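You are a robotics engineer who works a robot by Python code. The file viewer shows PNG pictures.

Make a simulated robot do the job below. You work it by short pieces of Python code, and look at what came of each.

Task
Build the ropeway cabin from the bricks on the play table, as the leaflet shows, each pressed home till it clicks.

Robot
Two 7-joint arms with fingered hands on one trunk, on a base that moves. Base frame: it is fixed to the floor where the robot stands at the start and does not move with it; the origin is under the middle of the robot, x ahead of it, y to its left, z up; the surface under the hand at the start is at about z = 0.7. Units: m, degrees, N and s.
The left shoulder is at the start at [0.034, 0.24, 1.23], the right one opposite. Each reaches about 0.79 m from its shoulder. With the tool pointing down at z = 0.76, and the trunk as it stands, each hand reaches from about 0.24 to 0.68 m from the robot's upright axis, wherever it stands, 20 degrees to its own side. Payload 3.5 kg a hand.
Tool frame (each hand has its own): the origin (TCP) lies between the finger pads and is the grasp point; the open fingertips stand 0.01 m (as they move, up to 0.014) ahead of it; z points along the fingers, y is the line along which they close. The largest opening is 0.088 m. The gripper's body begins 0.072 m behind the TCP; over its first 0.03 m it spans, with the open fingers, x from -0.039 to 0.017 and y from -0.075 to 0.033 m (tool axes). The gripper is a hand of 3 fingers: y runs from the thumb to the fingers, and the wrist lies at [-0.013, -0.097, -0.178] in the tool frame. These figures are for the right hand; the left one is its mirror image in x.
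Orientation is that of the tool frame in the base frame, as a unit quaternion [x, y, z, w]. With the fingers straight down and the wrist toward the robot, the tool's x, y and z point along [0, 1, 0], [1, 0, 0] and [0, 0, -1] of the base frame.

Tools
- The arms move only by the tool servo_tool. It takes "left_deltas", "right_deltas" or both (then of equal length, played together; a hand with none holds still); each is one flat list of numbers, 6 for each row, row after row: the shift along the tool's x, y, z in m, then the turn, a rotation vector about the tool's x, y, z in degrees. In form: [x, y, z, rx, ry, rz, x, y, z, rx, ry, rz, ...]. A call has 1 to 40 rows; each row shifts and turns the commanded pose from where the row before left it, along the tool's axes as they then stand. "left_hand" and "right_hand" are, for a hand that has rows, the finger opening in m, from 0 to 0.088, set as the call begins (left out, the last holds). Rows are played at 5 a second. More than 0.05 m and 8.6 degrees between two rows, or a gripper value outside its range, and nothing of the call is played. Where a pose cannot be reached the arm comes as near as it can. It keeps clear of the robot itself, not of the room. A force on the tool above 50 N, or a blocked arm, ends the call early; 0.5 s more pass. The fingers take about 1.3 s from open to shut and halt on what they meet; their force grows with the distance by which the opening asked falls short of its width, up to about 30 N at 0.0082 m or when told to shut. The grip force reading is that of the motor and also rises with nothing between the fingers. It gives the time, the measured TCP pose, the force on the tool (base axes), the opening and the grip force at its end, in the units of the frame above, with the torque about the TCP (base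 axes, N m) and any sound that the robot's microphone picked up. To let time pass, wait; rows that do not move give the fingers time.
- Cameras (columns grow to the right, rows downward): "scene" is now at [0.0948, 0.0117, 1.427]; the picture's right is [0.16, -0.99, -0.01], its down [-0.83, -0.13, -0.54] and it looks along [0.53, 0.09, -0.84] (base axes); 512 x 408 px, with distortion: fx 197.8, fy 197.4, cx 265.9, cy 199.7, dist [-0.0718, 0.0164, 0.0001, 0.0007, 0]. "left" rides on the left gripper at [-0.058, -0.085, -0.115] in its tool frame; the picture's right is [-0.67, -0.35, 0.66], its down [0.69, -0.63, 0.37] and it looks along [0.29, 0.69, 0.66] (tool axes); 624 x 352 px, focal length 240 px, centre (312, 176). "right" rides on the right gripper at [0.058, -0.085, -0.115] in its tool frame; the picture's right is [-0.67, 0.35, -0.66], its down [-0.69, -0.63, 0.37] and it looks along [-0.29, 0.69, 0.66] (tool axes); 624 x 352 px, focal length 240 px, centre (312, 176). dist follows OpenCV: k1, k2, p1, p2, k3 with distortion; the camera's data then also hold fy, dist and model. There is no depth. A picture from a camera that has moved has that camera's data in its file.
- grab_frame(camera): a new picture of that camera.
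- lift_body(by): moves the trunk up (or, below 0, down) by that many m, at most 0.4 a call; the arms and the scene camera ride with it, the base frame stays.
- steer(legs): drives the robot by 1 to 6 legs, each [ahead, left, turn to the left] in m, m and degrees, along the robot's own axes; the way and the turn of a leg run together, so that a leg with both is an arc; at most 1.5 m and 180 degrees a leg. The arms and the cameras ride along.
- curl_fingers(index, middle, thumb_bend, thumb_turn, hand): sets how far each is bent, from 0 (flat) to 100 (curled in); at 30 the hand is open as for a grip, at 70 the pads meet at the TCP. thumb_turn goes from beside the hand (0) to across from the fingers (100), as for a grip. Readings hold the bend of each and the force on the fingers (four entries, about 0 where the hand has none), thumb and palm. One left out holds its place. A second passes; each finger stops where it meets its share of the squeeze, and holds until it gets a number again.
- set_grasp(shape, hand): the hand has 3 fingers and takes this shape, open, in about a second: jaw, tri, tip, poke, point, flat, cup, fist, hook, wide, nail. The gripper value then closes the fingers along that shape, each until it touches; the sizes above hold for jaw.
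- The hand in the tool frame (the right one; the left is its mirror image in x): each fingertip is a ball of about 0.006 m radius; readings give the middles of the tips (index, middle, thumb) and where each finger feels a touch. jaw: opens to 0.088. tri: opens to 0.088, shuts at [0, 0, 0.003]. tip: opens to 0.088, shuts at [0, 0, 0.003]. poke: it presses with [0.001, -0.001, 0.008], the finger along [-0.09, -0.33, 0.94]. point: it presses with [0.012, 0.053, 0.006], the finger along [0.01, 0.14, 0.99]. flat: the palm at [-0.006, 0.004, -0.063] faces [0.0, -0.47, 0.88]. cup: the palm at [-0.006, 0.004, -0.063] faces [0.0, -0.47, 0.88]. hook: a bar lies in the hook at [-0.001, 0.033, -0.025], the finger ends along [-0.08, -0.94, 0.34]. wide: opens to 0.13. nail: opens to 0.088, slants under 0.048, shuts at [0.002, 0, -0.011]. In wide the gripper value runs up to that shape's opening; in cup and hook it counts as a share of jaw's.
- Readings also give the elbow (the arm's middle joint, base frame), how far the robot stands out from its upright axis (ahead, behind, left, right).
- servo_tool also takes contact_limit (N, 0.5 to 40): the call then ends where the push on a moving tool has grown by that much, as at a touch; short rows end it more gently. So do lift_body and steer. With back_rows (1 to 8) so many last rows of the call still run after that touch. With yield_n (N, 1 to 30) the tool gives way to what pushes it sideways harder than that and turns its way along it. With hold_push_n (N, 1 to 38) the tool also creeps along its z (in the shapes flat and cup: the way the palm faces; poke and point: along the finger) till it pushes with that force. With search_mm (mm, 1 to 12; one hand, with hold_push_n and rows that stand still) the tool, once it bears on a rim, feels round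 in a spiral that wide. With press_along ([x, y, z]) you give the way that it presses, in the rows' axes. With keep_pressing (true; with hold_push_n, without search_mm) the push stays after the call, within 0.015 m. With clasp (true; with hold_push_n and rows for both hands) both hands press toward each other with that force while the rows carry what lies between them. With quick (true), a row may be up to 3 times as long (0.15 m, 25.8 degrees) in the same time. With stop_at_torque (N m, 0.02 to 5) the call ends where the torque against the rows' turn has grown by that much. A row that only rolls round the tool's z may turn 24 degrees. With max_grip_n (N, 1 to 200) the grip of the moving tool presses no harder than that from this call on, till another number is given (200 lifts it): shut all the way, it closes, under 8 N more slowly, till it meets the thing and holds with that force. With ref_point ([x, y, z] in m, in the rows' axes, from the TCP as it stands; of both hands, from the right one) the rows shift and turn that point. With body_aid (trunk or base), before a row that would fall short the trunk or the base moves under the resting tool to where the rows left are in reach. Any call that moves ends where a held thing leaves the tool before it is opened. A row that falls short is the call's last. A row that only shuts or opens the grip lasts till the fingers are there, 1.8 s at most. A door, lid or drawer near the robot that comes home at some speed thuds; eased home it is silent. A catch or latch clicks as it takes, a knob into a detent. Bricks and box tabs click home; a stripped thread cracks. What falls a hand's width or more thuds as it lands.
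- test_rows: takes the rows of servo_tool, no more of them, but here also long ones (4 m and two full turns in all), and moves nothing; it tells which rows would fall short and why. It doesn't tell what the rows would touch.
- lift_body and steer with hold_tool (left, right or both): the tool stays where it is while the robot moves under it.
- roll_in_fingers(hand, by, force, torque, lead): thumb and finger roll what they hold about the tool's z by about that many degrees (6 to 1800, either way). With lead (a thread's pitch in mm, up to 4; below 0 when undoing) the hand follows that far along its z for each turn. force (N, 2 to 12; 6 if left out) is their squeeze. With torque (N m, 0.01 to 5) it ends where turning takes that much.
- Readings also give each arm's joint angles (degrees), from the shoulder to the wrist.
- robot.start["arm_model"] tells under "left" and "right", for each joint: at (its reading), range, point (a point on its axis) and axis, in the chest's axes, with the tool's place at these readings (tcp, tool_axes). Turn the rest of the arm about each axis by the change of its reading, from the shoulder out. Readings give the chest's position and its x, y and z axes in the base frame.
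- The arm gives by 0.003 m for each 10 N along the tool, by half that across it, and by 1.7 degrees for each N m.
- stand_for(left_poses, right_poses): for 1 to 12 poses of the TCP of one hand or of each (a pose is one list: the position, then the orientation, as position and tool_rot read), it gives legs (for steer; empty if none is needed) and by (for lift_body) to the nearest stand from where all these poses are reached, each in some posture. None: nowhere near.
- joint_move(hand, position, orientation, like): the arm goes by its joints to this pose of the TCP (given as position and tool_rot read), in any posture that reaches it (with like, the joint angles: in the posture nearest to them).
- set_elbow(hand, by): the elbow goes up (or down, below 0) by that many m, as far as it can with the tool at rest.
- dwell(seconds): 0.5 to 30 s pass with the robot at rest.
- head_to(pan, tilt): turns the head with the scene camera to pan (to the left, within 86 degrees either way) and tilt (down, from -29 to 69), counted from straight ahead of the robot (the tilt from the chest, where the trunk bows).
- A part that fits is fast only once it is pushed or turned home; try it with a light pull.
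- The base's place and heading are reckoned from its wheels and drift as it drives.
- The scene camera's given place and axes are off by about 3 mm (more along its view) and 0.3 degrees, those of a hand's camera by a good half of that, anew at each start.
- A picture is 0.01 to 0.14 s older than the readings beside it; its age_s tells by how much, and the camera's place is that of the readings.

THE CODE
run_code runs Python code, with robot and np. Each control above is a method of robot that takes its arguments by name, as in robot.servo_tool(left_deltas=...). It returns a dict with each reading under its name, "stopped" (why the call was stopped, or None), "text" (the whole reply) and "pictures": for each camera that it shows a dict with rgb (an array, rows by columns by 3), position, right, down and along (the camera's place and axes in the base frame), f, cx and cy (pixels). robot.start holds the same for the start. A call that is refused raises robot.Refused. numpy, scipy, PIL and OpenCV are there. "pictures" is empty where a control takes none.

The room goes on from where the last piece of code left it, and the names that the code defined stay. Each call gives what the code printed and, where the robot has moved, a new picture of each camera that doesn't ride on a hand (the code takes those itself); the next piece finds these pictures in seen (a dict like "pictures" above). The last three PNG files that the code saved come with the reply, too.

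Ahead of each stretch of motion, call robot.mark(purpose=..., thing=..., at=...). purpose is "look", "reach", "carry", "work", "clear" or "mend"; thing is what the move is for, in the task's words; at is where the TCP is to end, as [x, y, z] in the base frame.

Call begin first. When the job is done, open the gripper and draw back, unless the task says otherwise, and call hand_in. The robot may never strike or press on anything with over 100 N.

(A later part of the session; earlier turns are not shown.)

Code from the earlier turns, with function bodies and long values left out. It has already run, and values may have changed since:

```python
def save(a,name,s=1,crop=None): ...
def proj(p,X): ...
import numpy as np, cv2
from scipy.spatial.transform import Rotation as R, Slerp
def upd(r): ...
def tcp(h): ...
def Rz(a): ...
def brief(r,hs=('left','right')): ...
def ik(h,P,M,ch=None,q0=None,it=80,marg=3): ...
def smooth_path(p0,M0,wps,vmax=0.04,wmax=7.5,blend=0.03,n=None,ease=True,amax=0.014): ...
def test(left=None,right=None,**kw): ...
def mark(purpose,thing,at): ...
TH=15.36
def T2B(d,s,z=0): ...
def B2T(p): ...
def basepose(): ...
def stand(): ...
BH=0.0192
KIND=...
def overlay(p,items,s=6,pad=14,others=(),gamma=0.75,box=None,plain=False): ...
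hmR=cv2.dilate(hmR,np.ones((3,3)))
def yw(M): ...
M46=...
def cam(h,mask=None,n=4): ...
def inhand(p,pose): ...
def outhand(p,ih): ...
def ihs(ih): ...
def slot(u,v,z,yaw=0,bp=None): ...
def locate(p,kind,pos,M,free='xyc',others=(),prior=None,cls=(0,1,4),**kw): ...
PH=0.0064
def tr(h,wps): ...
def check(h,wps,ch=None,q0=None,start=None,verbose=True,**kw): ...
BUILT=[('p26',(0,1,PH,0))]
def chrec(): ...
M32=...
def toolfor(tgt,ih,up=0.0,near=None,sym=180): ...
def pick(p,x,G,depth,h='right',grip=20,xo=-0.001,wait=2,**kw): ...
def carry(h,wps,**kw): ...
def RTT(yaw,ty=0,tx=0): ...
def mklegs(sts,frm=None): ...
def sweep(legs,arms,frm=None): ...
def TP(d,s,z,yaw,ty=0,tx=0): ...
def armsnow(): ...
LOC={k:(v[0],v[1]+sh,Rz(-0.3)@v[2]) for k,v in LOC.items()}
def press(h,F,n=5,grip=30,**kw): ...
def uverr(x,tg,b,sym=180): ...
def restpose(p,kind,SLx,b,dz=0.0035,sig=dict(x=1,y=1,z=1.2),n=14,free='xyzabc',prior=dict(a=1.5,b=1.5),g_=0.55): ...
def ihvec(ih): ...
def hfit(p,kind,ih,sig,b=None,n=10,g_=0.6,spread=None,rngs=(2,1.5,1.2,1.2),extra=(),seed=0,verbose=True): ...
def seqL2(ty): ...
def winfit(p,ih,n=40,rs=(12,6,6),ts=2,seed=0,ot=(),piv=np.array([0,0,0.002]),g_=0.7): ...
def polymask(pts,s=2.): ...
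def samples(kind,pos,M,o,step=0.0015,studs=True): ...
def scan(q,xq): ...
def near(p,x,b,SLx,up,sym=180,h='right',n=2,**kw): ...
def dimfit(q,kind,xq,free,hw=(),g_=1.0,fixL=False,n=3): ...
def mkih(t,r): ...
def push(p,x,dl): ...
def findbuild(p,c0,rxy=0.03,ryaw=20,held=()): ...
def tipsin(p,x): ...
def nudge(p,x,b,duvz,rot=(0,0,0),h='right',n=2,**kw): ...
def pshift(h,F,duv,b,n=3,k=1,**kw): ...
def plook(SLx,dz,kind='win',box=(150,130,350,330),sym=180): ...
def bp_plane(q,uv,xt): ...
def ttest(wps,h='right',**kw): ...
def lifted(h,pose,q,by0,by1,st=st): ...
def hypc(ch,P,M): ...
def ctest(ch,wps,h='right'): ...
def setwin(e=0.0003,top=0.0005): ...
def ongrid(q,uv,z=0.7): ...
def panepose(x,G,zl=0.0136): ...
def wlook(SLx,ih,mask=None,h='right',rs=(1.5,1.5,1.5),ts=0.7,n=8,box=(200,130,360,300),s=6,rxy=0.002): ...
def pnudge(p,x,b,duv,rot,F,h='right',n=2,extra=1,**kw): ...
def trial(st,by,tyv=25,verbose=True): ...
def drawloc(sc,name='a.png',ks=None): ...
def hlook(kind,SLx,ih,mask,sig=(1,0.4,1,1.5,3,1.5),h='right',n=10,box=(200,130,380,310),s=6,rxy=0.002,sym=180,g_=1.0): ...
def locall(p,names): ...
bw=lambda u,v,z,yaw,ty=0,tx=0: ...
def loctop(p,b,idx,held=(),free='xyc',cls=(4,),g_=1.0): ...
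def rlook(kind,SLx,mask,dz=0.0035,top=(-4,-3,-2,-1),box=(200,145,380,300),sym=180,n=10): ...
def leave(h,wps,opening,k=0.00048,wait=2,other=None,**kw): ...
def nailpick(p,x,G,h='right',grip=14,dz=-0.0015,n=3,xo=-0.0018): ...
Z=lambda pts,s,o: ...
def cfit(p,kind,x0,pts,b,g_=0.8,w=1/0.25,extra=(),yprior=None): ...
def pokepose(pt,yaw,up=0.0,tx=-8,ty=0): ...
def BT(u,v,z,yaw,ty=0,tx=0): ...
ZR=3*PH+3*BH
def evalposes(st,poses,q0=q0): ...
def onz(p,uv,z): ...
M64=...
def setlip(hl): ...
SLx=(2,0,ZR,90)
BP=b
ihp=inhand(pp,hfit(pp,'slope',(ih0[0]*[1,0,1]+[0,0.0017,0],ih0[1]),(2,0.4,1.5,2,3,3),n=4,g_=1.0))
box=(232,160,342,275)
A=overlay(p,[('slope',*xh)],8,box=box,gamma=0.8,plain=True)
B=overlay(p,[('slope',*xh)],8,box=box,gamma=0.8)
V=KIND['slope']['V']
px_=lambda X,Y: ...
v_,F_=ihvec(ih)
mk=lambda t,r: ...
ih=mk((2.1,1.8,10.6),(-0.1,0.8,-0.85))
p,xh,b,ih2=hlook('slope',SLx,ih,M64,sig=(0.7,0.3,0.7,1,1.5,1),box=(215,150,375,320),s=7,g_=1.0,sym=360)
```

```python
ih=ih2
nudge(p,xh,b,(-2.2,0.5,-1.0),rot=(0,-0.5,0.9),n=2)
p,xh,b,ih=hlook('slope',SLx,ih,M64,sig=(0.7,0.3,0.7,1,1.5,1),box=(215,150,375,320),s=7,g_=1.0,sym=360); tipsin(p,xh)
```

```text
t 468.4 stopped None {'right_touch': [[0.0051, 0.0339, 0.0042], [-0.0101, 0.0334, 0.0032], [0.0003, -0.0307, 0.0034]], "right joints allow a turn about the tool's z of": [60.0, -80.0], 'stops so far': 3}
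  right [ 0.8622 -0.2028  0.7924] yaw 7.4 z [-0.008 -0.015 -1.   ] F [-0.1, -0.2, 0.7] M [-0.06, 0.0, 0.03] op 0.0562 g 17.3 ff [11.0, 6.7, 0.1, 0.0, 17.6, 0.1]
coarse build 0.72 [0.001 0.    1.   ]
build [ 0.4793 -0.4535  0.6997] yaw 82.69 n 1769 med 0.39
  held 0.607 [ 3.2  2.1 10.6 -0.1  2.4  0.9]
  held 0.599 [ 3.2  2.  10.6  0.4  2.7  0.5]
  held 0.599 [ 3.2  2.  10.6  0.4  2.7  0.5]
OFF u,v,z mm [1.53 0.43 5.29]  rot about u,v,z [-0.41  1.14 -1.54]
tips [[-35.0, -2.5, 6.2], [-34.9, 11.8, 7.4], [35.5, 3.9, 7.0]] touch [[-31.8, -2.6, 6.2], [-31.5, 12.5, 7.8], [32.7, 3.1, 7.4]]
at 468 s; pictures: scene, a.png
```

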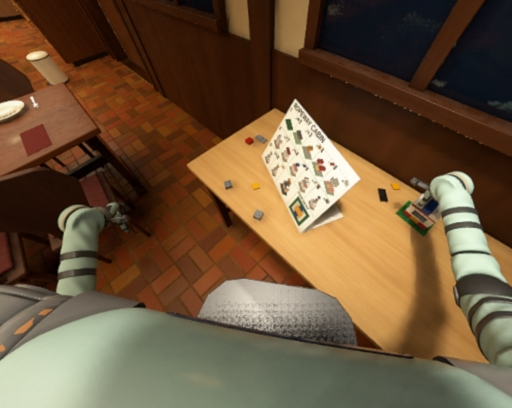

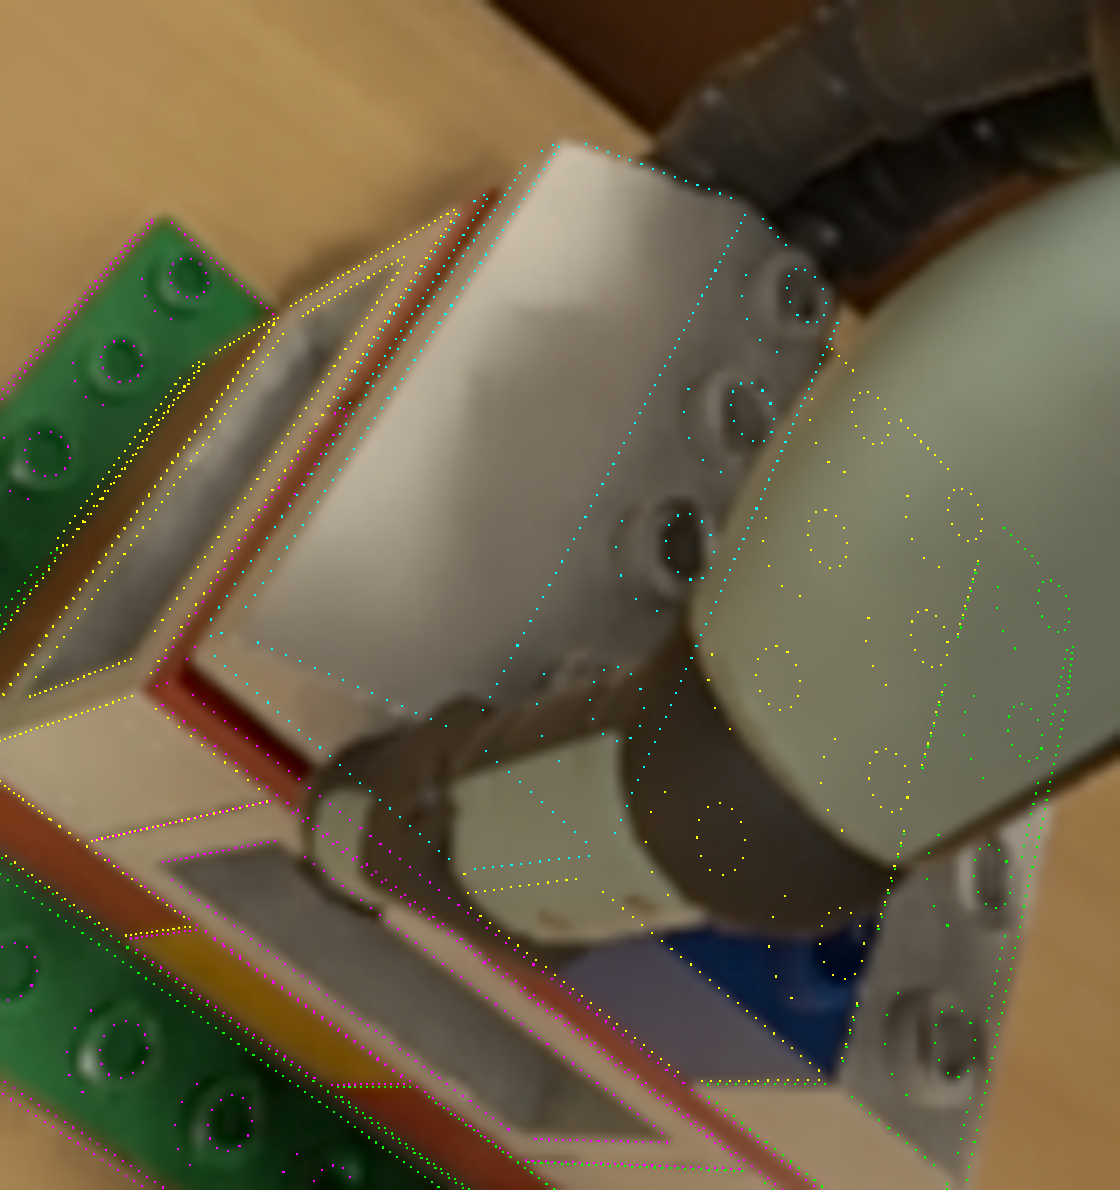

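```python
nudge(p,xh,b,(-1.4,-0.3,-0.5),rot=(0,-0.4,1.0),n=1)
p,xh,b,ih=hlook('slope',SLx,ih,M64,sig=(0.7,0.3,0.7,1,1.5,1),box=(215,150,375,320),s=7,g_=1.0,sym=360); tipsin(p,xh)
```

```text
t 468.8 stopped None {'right_touch': [[0.005, 0.0343, 0.0036], [-0.0101, 0.0334, 0.0031], [-0.0002, -0.0298, 0.0035]], "right joints allow a turn about the tool's z of": [60.0, -70.0], 'stops so far': 3}
  right [ 0.8618 -0.2049  0.793 ] yaw 8.3 z [-0.009 -0.019 -1.   ] F [-0.2, 0.8, 0.0] M [0.03, -0.02, 0.01] op 0.0561 g 17.7 ff [11.2, 6.6, 0.0, 0.0, 17.7, 0.0]
coarse build 0.72 [ 0.    -0.002  0.   ]
build [ 0.4781 -0.4546  0.7004] yaw 82.47 n 1772 med 0.38
  held 0.621 [ 3.2  2.1 11.  -0.2  3.4  0.4]
  held 0.621 [ 3.2  2.1 11.  -0.3  3.4  0.5]
  held 0.596 [ 3.3  2.2 10.8  0.   3.1  0.6]
OFF u,v,z mm [0.68 0.99 4.61]  rot about u,v,z [-0.14  1.96  0.03]
tips [[-35.0, -2.3, 6.5], [-34.8, 11.9, 8.0], [35.6, 3.5, 7.6]] touch [[-32.2, -2.4, 7.1], [-31.4, 12.6, 8.5], [31.9, 3.2, 7.8]]
at 469 s; pictures: scene, a.png
```

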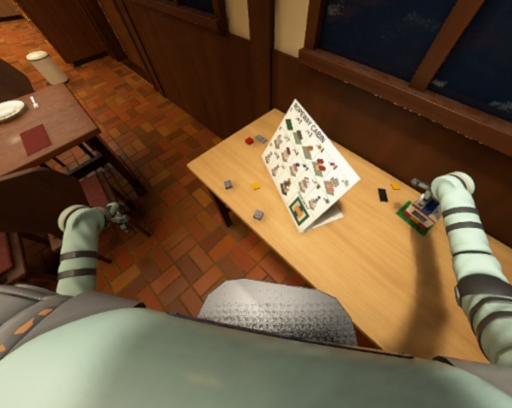

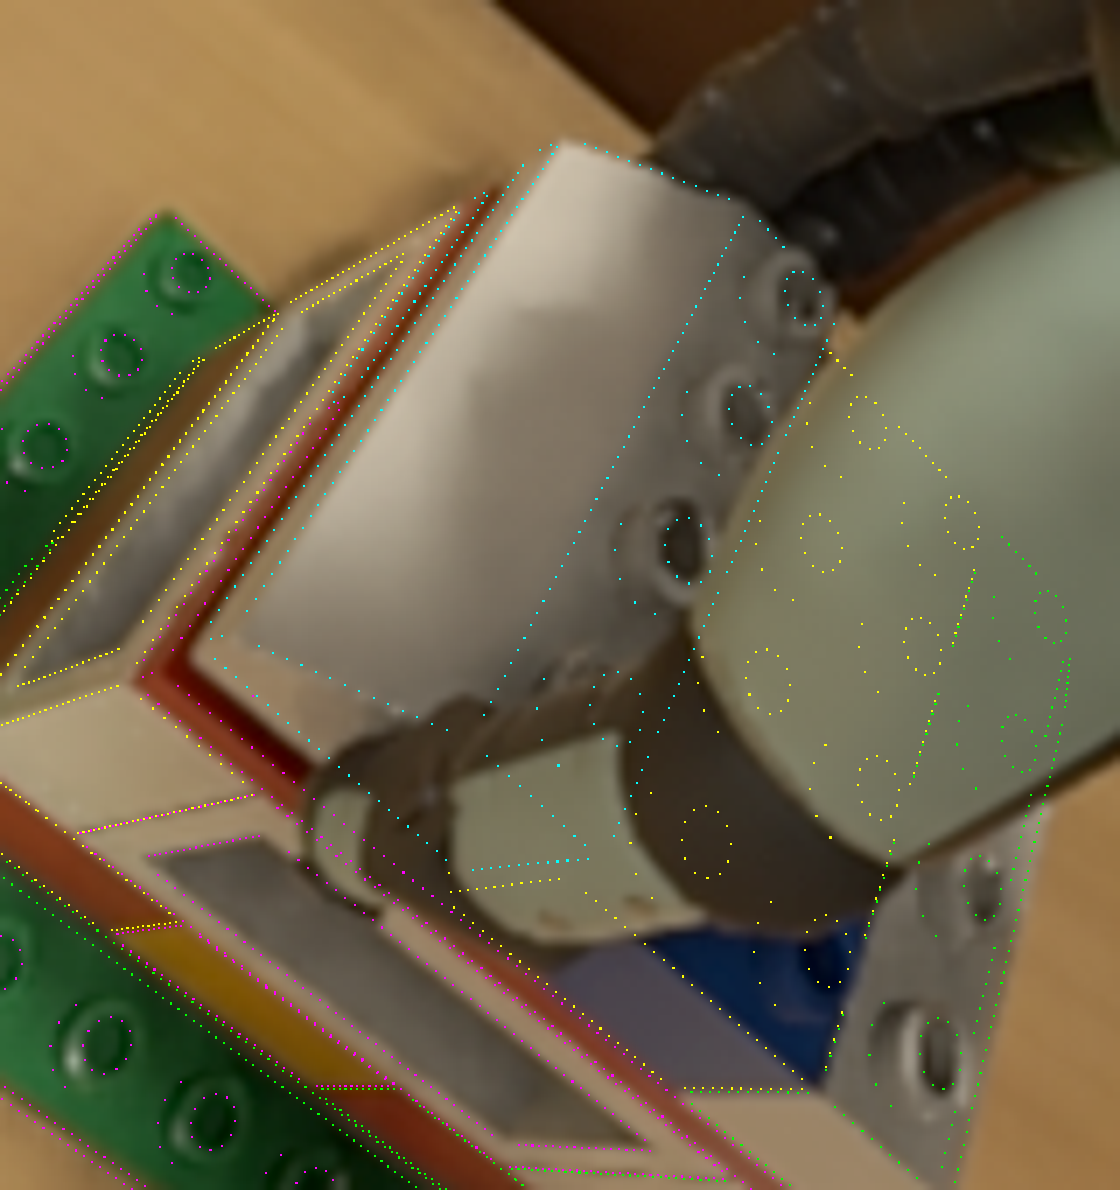

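```python
mark('work','second white slope',[float(t) for t in tcp('right')[0]-[0,0,0.005]])
pshift('right',7,(-0.3,-0.4),b,n=4)
p,xh,b,ih=hlook('slope',SLx,(ih[0]*[1,0,1]+[0,0.0018,0],ih[1]),M64,sig=(0.7,0.3,1.2,1,2,1),box=(215,150,375,320),s=7,g_=1.0,sym=360); tipsin(p,xh)
```

```text
t 469.8 stopped None {'left_mean force': [-0.3, 0.4, 0.0], 'right_mean force': [0.13, -0.06, 5.0], 'right_touch': [[0.0045, 0.0328, 0.0032], [-0.0097, 0.0329, 0.0039], [-0.0005, -0.0292, 0.0036]], "right joints allow a turn about the tool's z of": [60.0, -70.0], 'stops so far': 3}
  right [ 0.8616 -0.2053  0.7918] yaw 8.2 z [-0.006 -0.019 -1.   ] F [0.3, -0.7, 7.4] M [-0.01, 0.01, -0.12] op 0.0557 g 18.5 ff [12.1, 6.3, 0.1, 0.0, 18.0, 0.1]
HEARD None [0.0061, 0.0365, 0.0029]
coarse build 0.70 [0.002 0.    0.   ]
build [ 0.48   -0.4547  0.7002] yaw 82.14 n 1776 med 0.39
  held 0.618 [ 3.2  2.1 10.5 -0.4  4.3  0.6]
  held 0.618 [ 3.2  2.1 10.5 -0.4  4.3  0.6]
  held 0.618 [ 3.2  2.1 10.5 -0.3  4.3  0.5]
OFF u,v,z mm [0.6  0.57 2.99]  rot about u,v,z [-0.26  2.91  0.13]
tips [[-34.4, -3.8, 7.1], [-34.9, 11.7, 7.6], [35.5, 3.4, 7.2]] touch [[-30.7, -2.1, 7.0], [-31.0, 12.1, 7.3], [31.2, 3.5, 7.4]]
at 470 s; pictures: scene, a.png
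```

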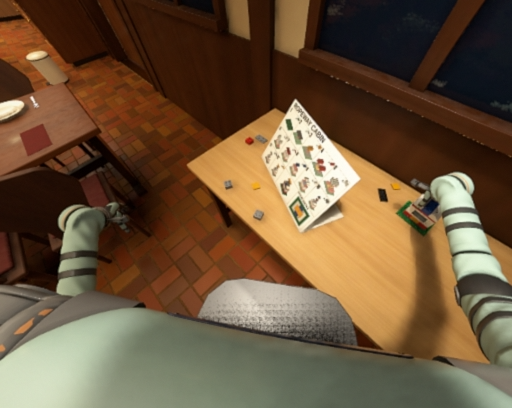

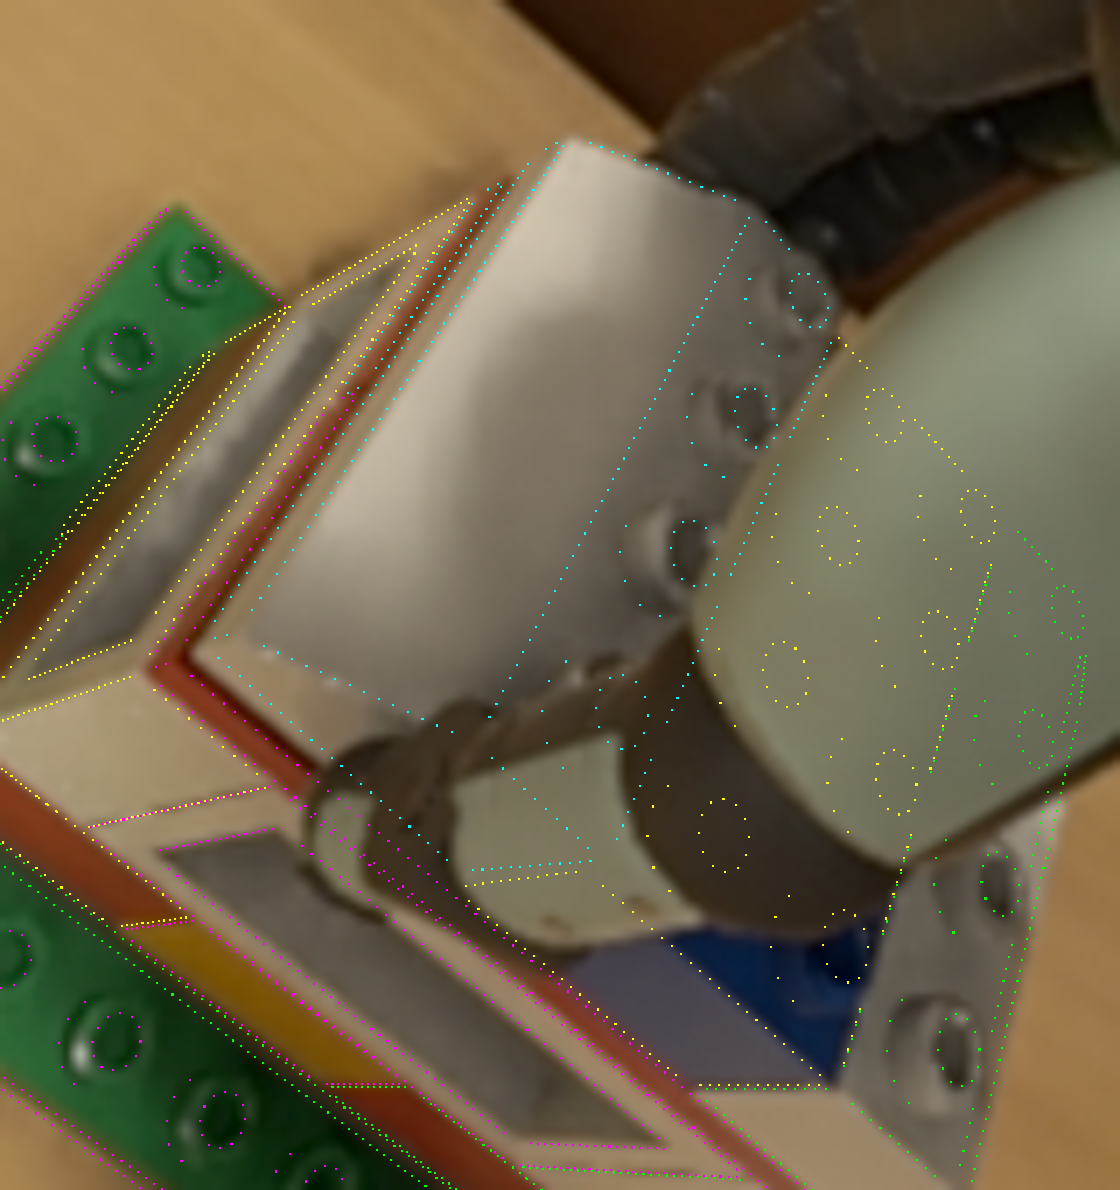

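```python
press('right',33,9,grip=30)
p,xh,b,ih=hlook('slope',SLx,(ih[0]*[1,0,1]+[0,0.0018,-0.002],ih[1]),M64,sig=(0.8,0.4,2,1,2,1),box=(215,150,375,320),s=7,g_=1.0,sym=360); tipsin(p,xh)
```

```text
t 472.0 stopped None {'left_mean force': [0.03, 0.14, -0.11], 'right_mean force': [0.37, -0.56, 18.91], 'right_touch': [[0.0046, 0.034, 0.0028], [-0.0107, 0.0325, 0.0022], [0.0002, -0.0296, 0.0]], "right joints allow a turn about the tool's z of": [50.0, -60.0], 'heard': 'click', 'stops so far': 3}
  right [ 0.8613 -0.2053  0.768 ] yaw 8.6 z [ 0.007 -0.019 -1.   ] F [0.5, -1.1, 19.9] M [0.03, -0.12, 0.0] op 0.0453 g 29.5 ff [18.3, 9.4, 0.1, 0.0, 26.9, 0.0]
HEARD click
coarse build 0.70 [0. 0. 0.]
build [ 0.4793 -0.4542  0.7001] yaw 82.11 n 1678 med 0.37
  held 0.453 [ 3.2  1.6  5.6 -0.5  9.4  0.9]
  held 0.416 [ 2.6  1.6  8.8 -1.2  6.4  1. ]
  held 0.413 [ 2.6  1.7  8.7 -1.   5.5  2. ]
OFF u,v,z mm [ 1.07e+00  1.00e-02 -1.35e+01]  rot about u,v,z [-1.01  7.8   0.29]
tips [[-32.7, -2.1, 2.6], [-34.2, 12.4, 4.6], [31.1, 2.8, 4.6]] touch [[-32.4, -2.4, 2.3], [-31.1, 12.7, 5.4], [31.1, 2.4, 6.4]]
at 472 s; pictures: scene, a.png
```

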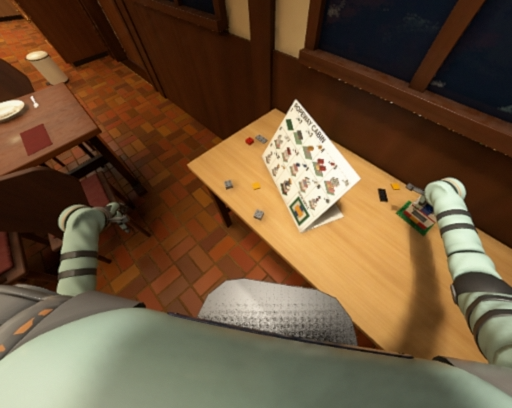

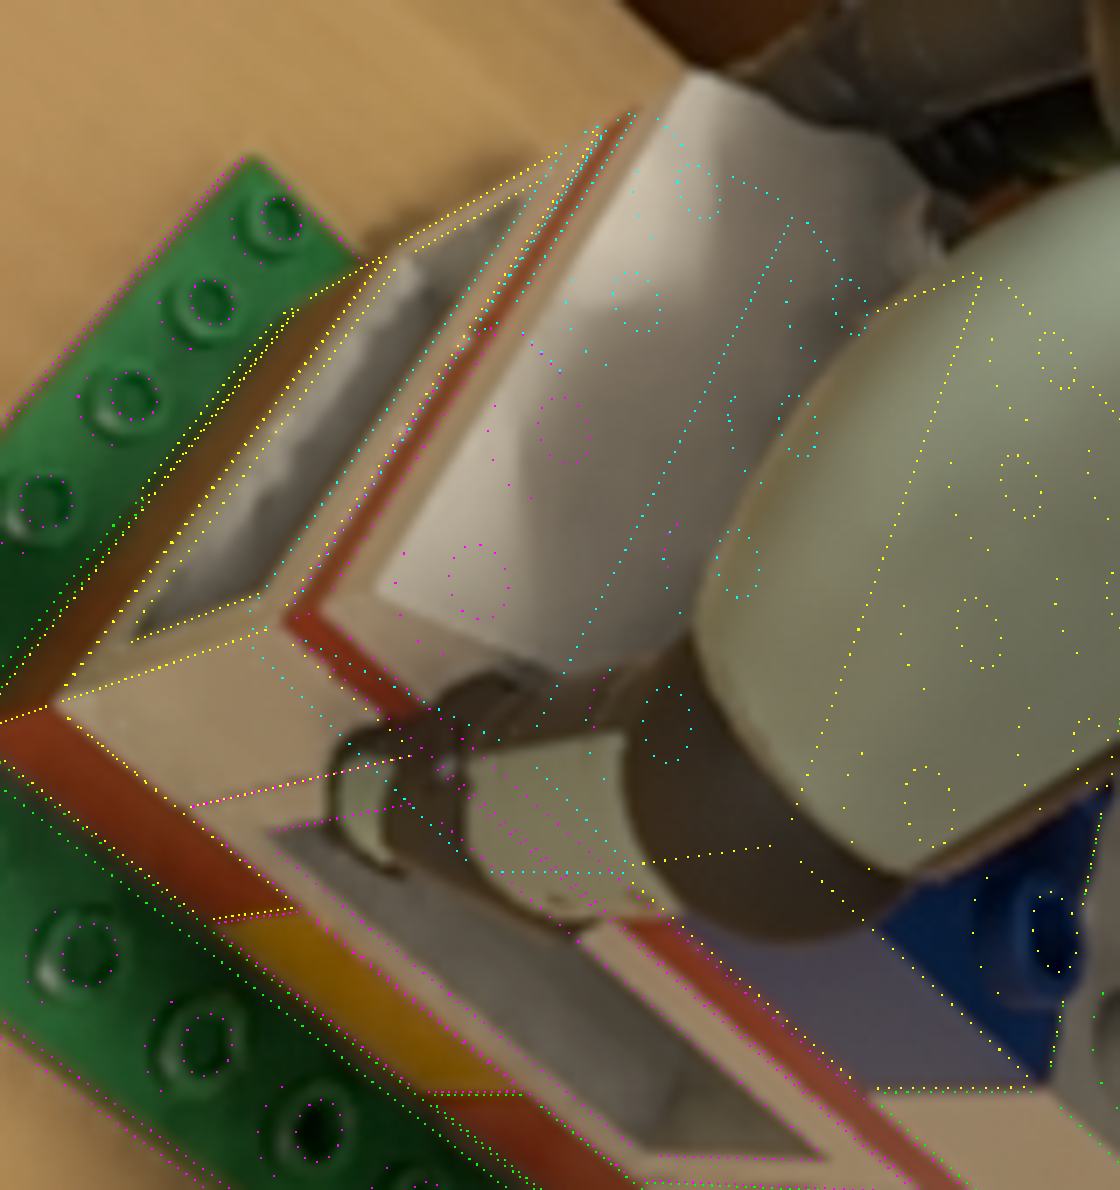

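```python
BUILT.append(('slope',SLx)); YB=yw(BP[1])-TH
P,M=tcp('right')
SA=(-0.254,-0.137,38.9)
legs=mklegs([SA]); print(legs)
p0,h0=basepose(); p1_=T2B(SA[0],SA[1])[:2]; Q=Rz(SA[2]+TH-h0)
Pa,Ma=TP(0.22,-0.37,0.795,15,10)
Pb=(Pa-np.r_[p1_,0])@Q+np.r_[p0,0]; Mb=Q.T@Ma; print(B2T(Pb),yw(Mb)-TH-90)
w1=[(P+[0,0,0.052],M),(T2B(0.45,-0.44,0.838),RTT(-5,2))]
wps=w1+[(T2B(0.36,-0.52,0.83),RTT(3,6)),(Pb,Mb)]
q,e,w=check('right',wps)
o=ik('right',Pb,Mb,q0=q); A=armsnow(); A['right']=(o[2],Pb,Mb); sweep(legs,A)
mark('clear','second white slope',[float(t) for t in wps[0][0]])
leave('right',wps,0.082,wait=4,vmax=0.035,amax=0.012,blend=0.018)
p=cam('right',hmR,4); save(p['rgb'],'b.png',2)
```

```text
[[0.12649654360726134, 0.17176050742730453, 3.059999999999995]]
[ 0.21060659 -0.60822734  0.795     ] 11.940000000000012
check right ikerr 0.0001 {'leaf': (0.169, 'cam'), 'table': (0.143, 'wr'), 'sill': (0.113, 'wr'), 'wall': (0.101, 'palm')} q [-40.  39.  19. 116.  57. -49.  32.] elbow [-0.132 -0.779  1.038]
('left', 'leaf') (0.523, 'cam', (-0.25, -0.33, 36.1))
('left', 'table') (0.338, 'cam', (-0.25, -0.33, 36.1))
('left', 'sill') (0.829, 'cam', (-0.25, -0.33, 36.1))
('left', 'wall') (0.894, 'cam', (-0.25, -0.33, 36.1))
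('right', 'leaf') (0.145, 'cam', (-0.25, -0.14, 38.9))
('right', 'table') (0.156, 'wr', (-0.25, -0.33, 36.1))
('right', 'sill') (0.333, 'palm', (-0.25, -0.15, 38.64))
('right', 'wall') (0.36, 'palm', (-0.25, -0.14, 38.9))
t 476.6 stopped None {"right joints allow a turn about the tool's z of": [210.0, -260.0], 'stops so far': 3}
  right [ 0.6506 -0.4529  0.8001] yaw 27.1 z [-0.088  0.15  -0.985] F [-0.3, -0.5, 0.6] M [-0.04, 0.01, -0.02] op 0.0811 g 0.1 ff [0.1, 0.1, 0.0, 0.1, 0.0, 0.0]
   err mm [ 1.9 -0.3  5.1] n 18 [-39.8, 37.3, 21.0, 117.7, 58.9, -51.6, 32.1]
at 477 s; pictures: scene, b.png
```

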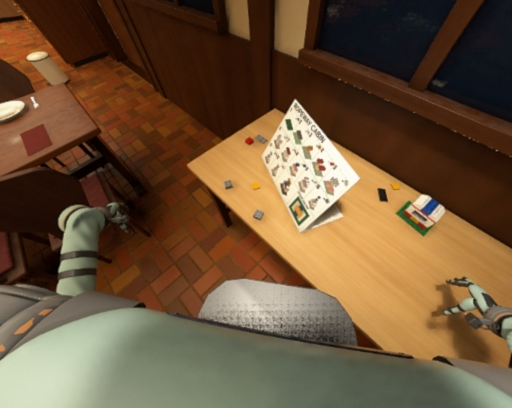

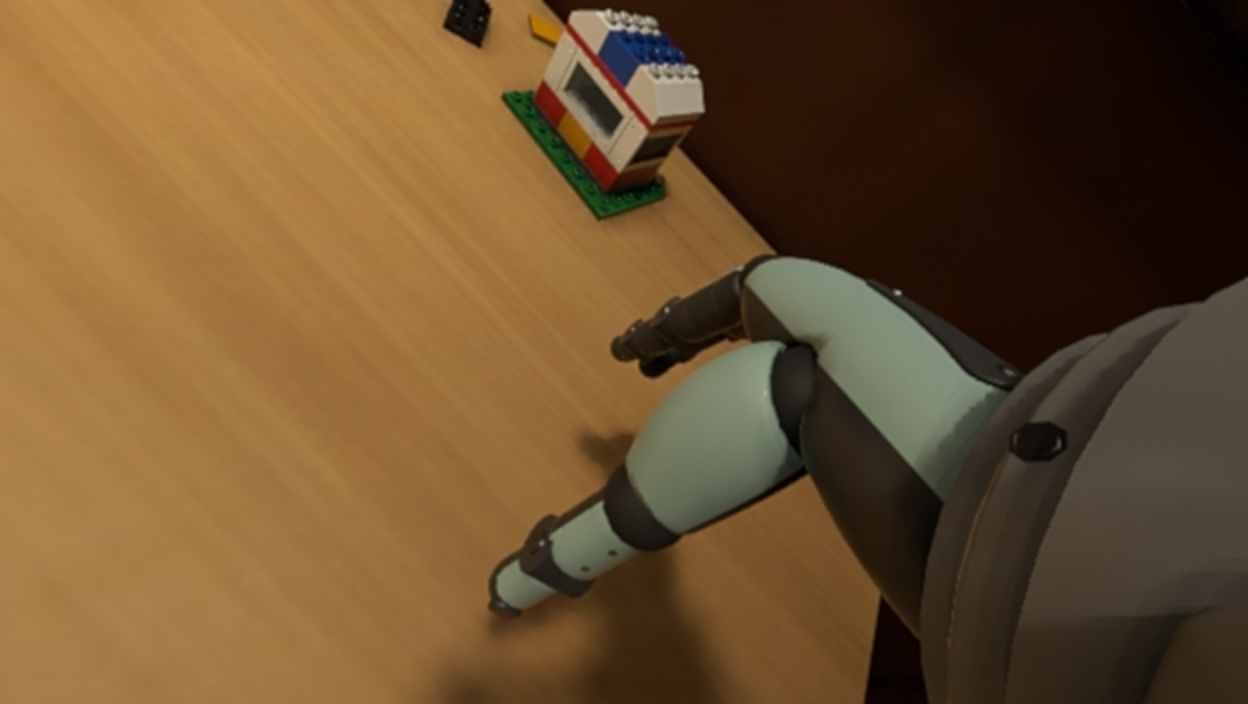

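```python
mark('reach','grey 2x2 brick',[float(t) for t in T2B(0.049,0.007,0.717)])
r=upd(robot.steer(legs=mklegs([SA]))); brief(r); print(stand(),chrec())
for nm,(d_,s_,yaws) in {'gF':(0.047,0.006,(19.4,109.4)),'gL':(0.057,0.207,(63,)),'tL':(0.14,0.119,(62.4,))}.items():
  for yaw_ in yaws:
    wps=[TP(0.06,-0.22,0.778,45,22),TP(0.04,-0.06,0.78,(55+yaw_)/2,8),TP(d_,s_-0.005,0.765,yaw_),TP(d_,s_,0.717,yaw_)]
    print(nm,yaw_); check('right',wps); print(test(right=wps,vmax=0.04)['text'][:300] if False else '', tr('right',smooth_path(*tcp('right'),wps,vmax=0.045,wmax=8,amax=0.02))[:300])
```

```text
t 478.9 stopped None {'stops so far': 3}
  left [-0.1939  0.458   0.8005] yaw 89.0 z [-0.004 -0.004 -1.   ] F [0.0, 0.3, 0.4] M [-0.01, 0.0, -0.02] op 0.0764 g 0.1 ff [0.0, 0.0, 0.0, 0.0, 0.0, 0.0]
  right [ 0.5967 -0.2181  0.7987] yaw 30.1 z [-0.097  0.146 -0.984] F [-0.5, 0.5, -0.3] M [0.0, 0.03, -0.01] op 0.0811 g 0.0 ff [0.0, 0.0, 0.0, 0.0, 0.0, 0.0]
[-0.257 -0.134 38.94 ] (-0.024, np.float64(-0.0044), np.float64(1.2066), np.float64(4.6))
gF 19.4
check right ikerr 0.0002 {'leaf': (0.052, 'palm'), 'table': (0.082, 'wr'), 'sill': (0.335, 'palm'), 'wall': (0.363, 'palm')} q [-19. -20. -23. 102. -29. -66.  56.] elbow [-0.214 -0.263  0.936]
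 every row is in reach
gF 109.4
check right ikerr 0.0003 {'leaf': (0.053, 'palm'), 'table': (0.082, 'wr'), 'sill': (0.335, 'palm'), 'wall': (0.364, 'palm')} q [  9.  27. -39. 102.  62. -66. -17.] elbow [ 0.036 -0.361  0.931]
 every row is in reach
gL 63
check right ikerr 0.0001 {'leaf': (0.053, 'palm'), 'table': (0.082, 'wr'), 'sill': (0.335, 'palm'), 'wall': (0.364, 'palm')} q [ 25. -11. -30.  66.   6. -61.  35.] elbow [-0.038 -0.163  0.937]
 every row is in reach
tL 62.4
check right ikerr 0.0001 {'leaf': (0.052, 'palm'), 'table': (0.082, 'wr'), 'sill': (0.335, 'palm'), 'wall': (0.364, 'palm')} q [ 18.   2. -24.  81.  21. -64.  24.] elbow [-0.007 -0.236  0.917]
 every row is in reach
at 479 s; pictures: scene
```

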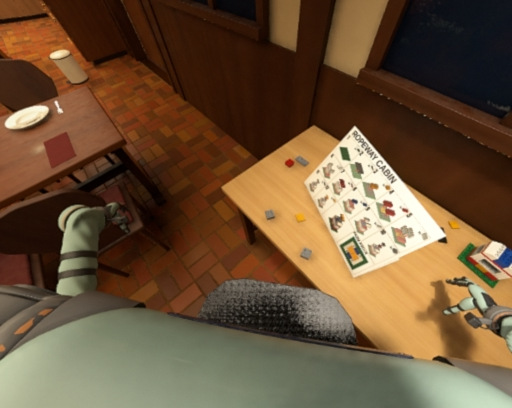

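```python
for wps in ([TP(0.06,-0.22,0.778,36,20),TP(0.04,-0.06,0.778,30,10),TP(0.043,0.0,0.762,19.4,0),TP(0.047,0.006,0.717,19.4)],
            [TP(0.06,-0.22,0.778,45,22),TP(0.04,-0.06,0.778,36,12),TP(0.043,0.0,0.762,19.4,0),TP(0.047,0.006,0.717,19.4)]):
    check('right',wps); print(test(right=wps,vmax=0.045,amax=0.015,blend=0.03)['text'])
sc=seen['scene']
for k in ('gF','gL','tL'): print(k,proj(sc,np.array([LOC[k][1]+[0,0,0.01]])).round(1))
save(sc['rgb'],'a.png',4,crop=(240,150,400,300)) if False else save(np.ascontiguousarray(sc['rgb'][150:300,240:400]),'a.png',5)
```

```text
check right ikerr 0.0003 {'leaf': (0.054, 'palm'), 'table': (0.082, 'wr'), 'sill': (0.335, 'palm'), 'wall': (0.364, 'palm')} q [-20. -20. -23. 102. -29. -65.  55.] elbow [-0.215 -0.262  0.937]
14 rows: every row is in reach
right fingertips at the last pose, as now bent (base frame): [[0.361, 0.125, 0.714], [0.371, 0.116, 0.715], [0.288, 0.07, 0.716]]
every row is in reach
right fingertips at the last pose, as now bent (base frame): [[0.361, 0.125, 0.714], [0.371, 0.116, 0.715], [0.288, 0.07, 0.716]]
check right ikerr 0.0003 {'leaf': (0.051, 'palm'), 'table': (0.082, 'wr'), 'sill': (0.335, 'palm'), 'wall': (0.364, 'palm')} q [-20. -20. -23. 102. -29. -65.  55.] elbow [-0.215 -0.262  0.937]
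15 rows: every row is in reach
right fingertips at the last pose, as now bent (base frame): [[0.362, 0.125, 0.714], [0.371, 0.116, 0.715], [0.288, 0.069, 0.716]]
every row is in reach
right fingertips at the last pose, as now bent (base frame): [[0.362, 0.125, 0.714], [0.371, 0.116, 0.715], [0.288, 0.069, 0.716]]
gF [[304.  251.2]]
gL [[268.6 212.3]]
tL [[299.  214.5]]
at 479 s; pictures: scene, a.png
```

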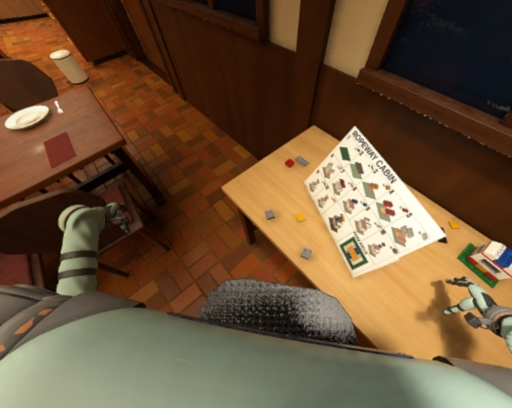

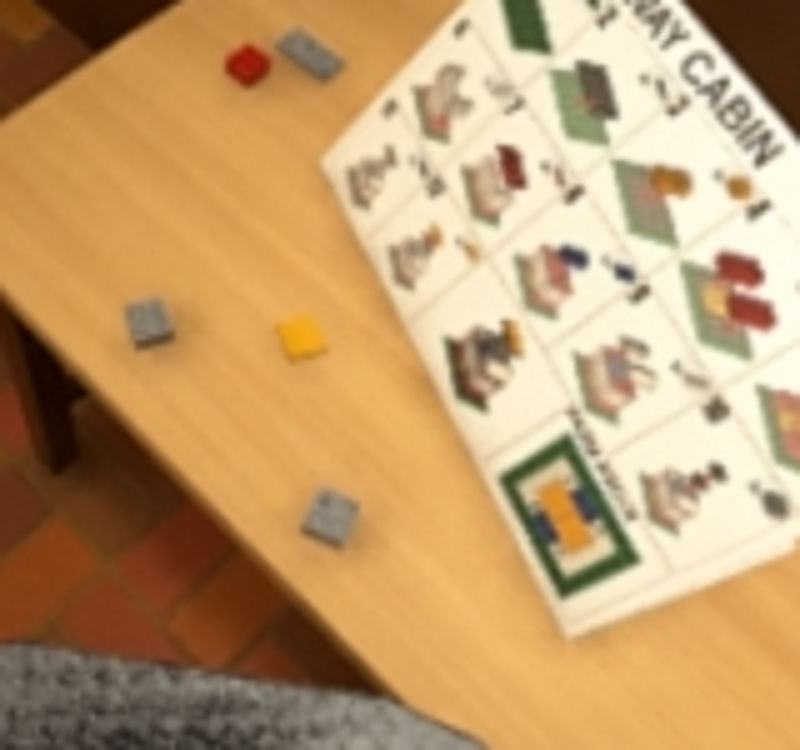

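```python
wps=[TP(0.06,-0.22,0.778,36,20),TP(0.038,-0.06,0.778,30,10),TP(0.034,0.0,0.76,19.4,0)]
carry('right',wps,right_hand=0.047,vmax=0.045,amax=0.015,blend=0.03)
p=cam('right',M46,6)
x=locate(p,'b22',T2B(0.043,0.005,0.7),LOC['gF'][2],rxy=0.012); print(B2T(x[0]),yw(x[1])-TH)
save(overlay(p,[('b22',*x)],6),'a.png')
```

```text
check right ikerr 0.0001 {'leaf': (0.054, 'palm'), 'table': (0.125, 'wr'), 'sill': (0.335, 'palm'), 'wall': (0.364, 'palm')} q [-24. -21. -28. 112. -27. -72.  53.] elbow [-0.234 -0.267  0.946]
t 483.9 stopped None {"right joints allow a turn about the tool's z of": [20.0, -110.0], 'stops so far': 3}
  right [0.3176 0.0875 0.7616] yaw 34.8 z [ 0.  0. -1.] F [0.0, -0.1, 0.8] M [-0.01, -0.02, 0.02] op 0.046 g 0.1 ff [0.0, 0.0, 0.1, 0.0, 0.1, 0.1]
   err mm [0.4 0.4 1.6] deg [0.   0.   0.06] q [0.2, 10.5, -48.3, 114.0, 3.8, -107.5, 100.0] n 13
coarse b22 score 0.60 shift [4. 1.] yaw 0.0
b22 pos [0.3288 0.0953 0.7   ] yaw 35.43 up [0. 0.] moved [ 0.2 -0.   0. ] n 178 med 0.13 in 0.99
[0.0473018  0.00483629 0.7       ] 20.065442503108358
at 484 s; pictures: scene, a.png
```

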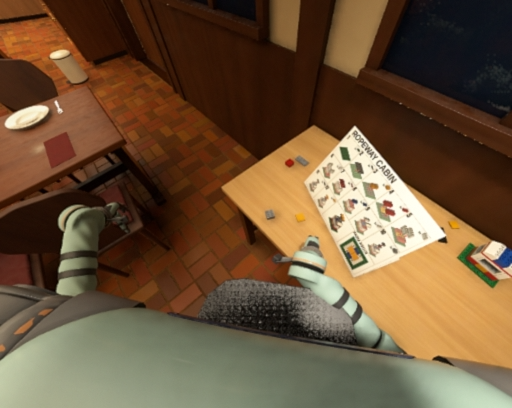

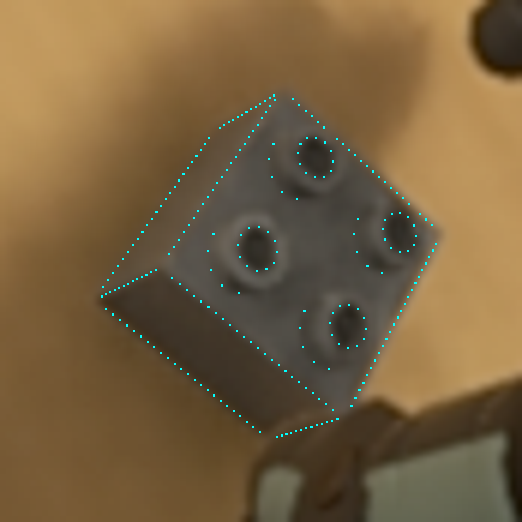

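```python
G=RTT(yw(x[1])-TH)
pick(p,x,G,0.0165,grip=17)
p=cam('right',M32,6); ih0=inhand(p,x); print(ihs(ih0))
xh=hfit(p,'b22',(ih0[0]*[1,0,1]+[0,-0.0013,0],ih0[1]),(2,0.4,1.5,2,3,3),n=12,g_=0.7); ih=inhand(p,xh); print(B2T(xh[0]),xh[1][:,2]); tipsin(p,xh)
save(overlay(p,[('b22',*xh)],7),'a.png')
```

```text
t 485.2 stopped None {"right joints allow a turn about the tool's z of": [30.0, -300.0], 'stops so far': 3}
  right [0.329  0.0932 0.7148] yaw 35.2 z [ 0.002 -0.001 -1.   ] F [-0.2, -0.4, 0.6] M [-0.04, 0.01, 0.01] op 0.046 g 0.0 ff [0.0, 0.0, 0.0, 0.0, 0.0, 0.1]
   err mm [-0.1 -1.7 -0.2] deg [-0.1  -0.15 -0.13] q [3.4, 13.3, -49.9, 104.5, 2.2, -98.0, 102.6] n 5
t 486.8 stopped None {'left_mean force': [0.21, 0.11, 0.13], 'right_mean force': [-0.09, 0.02, -0.07], 'right_touch': [[0.0046, 0.015, 0.002], [-0.0087, 0.0152, 0.0033], [0.0001, -0.0155, 0.0016]], "right joints allow a turn about the tool's z of": [30.0, -300.0], 'stops so far': 3}
  right [0.3292 0.0931 0.715 ] yaw 35.2 z [ 0.002 -0.001 -1.   ] F [0.9, 0.7, -0.4] M [0.01, -0.02, -0.02] op 0.0264 g 17.0 ff [10.0, 5.1, 0.0, 0.0, 15.0, 0.1]
inhand [-0.1  1.5 15.3] rot [-0.1  0.2 -0. ]
  held 0.541 [ 1.1 -1.1 14.1  0.7 -0.1  0.2]
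  held 0.537 [ 1.3 -1.1 14.   0.7  1.8  0.2]
  held 0.537 [ 1.3 -1.1 14.   0.7  1.8  0.2]
[0.04448726 0.00506857 0.70124332] [0.00898749 0.0123066  0.99988388]
tips [[19.6, 3.9, 11.1], [20.2, -10.0, 12.3], [-18.9, -0.8, 11.6]] touch [[15.9, 3.5, 12.3], [16.2, -9.8, 11.0], [-14.6, -1.1, 12.3]]
at 487 s; pictures: scene, a.png
```

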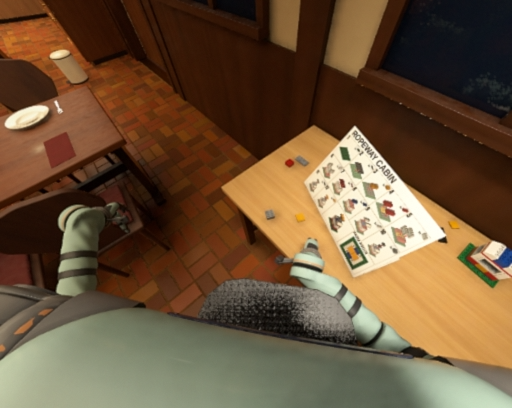

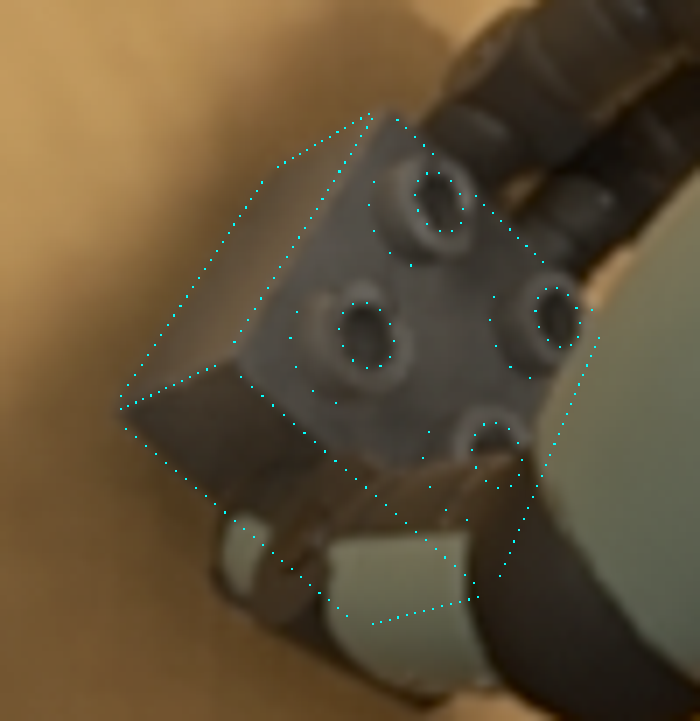

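```python
v_,F_=ihvec(ih); ih=mk((0.7,-0.4,15.0),(0.5,0,0.2))
Z1=3*PH+4*BH; SLx=(0,0,Z1,0)
BP=(T2B(0.479,-0.451,0.7),BP[1])
tg=slot(*SLx)
Pg,Mg=toolfor(tg,ih,0.015,RTT(YB-90),90); print(B2T(Pg),yw(Mg)-TH-90,Mg[:,2])
P,M=tcp('right')
wps=[(P+[0,0,0.015],M),TP(0.044,-0.005,0.762,22,3),TP(0.038,-0.07,0.78,30,11),TP(0.06,-0.22,0.78,36,20),TP(0.22,-0.385,0.805,15,10),TP(0.42,-0.447,0.848,-5,1),(Pg+[0,0,0.012],Mg),(Pg,Mg)]
mark('carry','grey 2x2 brick',[float(t) for t in Pg-[0,0,0.015]])
carry('right',wps,vmax=0.045,amax=0.015,blend=0.025,wmax=8)
p=cam('right',M32,6); b=findbuild(p,BP,0.010,2,held=[('b22',*outhand(p,ih))]); BP=b
p,xh,b,ih=hlook('b22',SLx,ih,M32,sig=(1,0.3,1,1.5,2,1.5),box=(170,130,400,340),s=5,g_=0.8,sym=90); tipsin(p,xh)
```

```text
[ 0.47917308 -0.45172947  0.82600293] -7.685790965969289 [ 0.00865039  0.00115025 -0.99996192]
check right ikerr 0.0003 {'leaf': (0.054, 'palm'), 'table': (0.09, 'wr'), 'sill': (0.098, 'wr'), 'wall': (0.103, 'palm')} q [ 18.  87. -53.  67.  70. -27.  67.] elbow [ 0.151 -0.494  1.172]
t 491.9 stopped None {'right_touch': [[0.0056, 0.0152, 0.0027], [-0.0083, 0.015, 0.0034], [-0.0006, -0.0164, 0.002]], "right joints allow a turn about the tool's z of": [90.0, 0.0], 'stops so far': 3}
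  right [ 0.8691 -0.2273  0.8228] yaw 7.9 z [ 0.005  0.006 -1.   ] F [-0.6, -0.2, -0.8] M [0.0, 0.02, 0.02] op 0.0252 g 17.1 ff [10.0, 5.6, 0.0, 0.1, 15.5, 0.0]
   err mm [ 2.9  3.2 -3.2] deg [0.28 0.19 0.19] q [18.1, 86.8, -53.0, 67.1, 70.1, -26.5, 66.9] n 20
[[ 0.668  0.002 -0.002  0.   ]
 [ 0.601  0.    -0.002  0.   ]
 [ 0.586  0.002 -0.004  0.   ]
 [ 0.581  0.002 -0.002  2.   ]]
coarse build 0.69 [-0.001 -0.001  0.   ]
build [ 0.4789 -0.4536  0.6997] yaw 82.18 n 2019 med 0.46
  held 0.490 [-0.1 -0.5 15.4  0.5  0.4 -0.3]
  held 0.490 [-0.1 -0.5 15.4  0.5  0.4 -0.3]
  held 0.490 [-0.1 -0.5 15.4  0.5  0.4 -0.3]
OFF u,v,z mm [ 6.4   0.14 12.52]  rot about u,v,z [-0.56  0.24  0.49]
tips [[19.1, 5.0, 12.4], [19.6, -8.9, 13.7], [-19.4, 0.7, 13.1]] touch [[15.6, 5.7, 12.8], [15.4, -8.2, 12.2], [-16.0, -0.3, 13.3]]
at 492 s; pictures: scene, a.png
```

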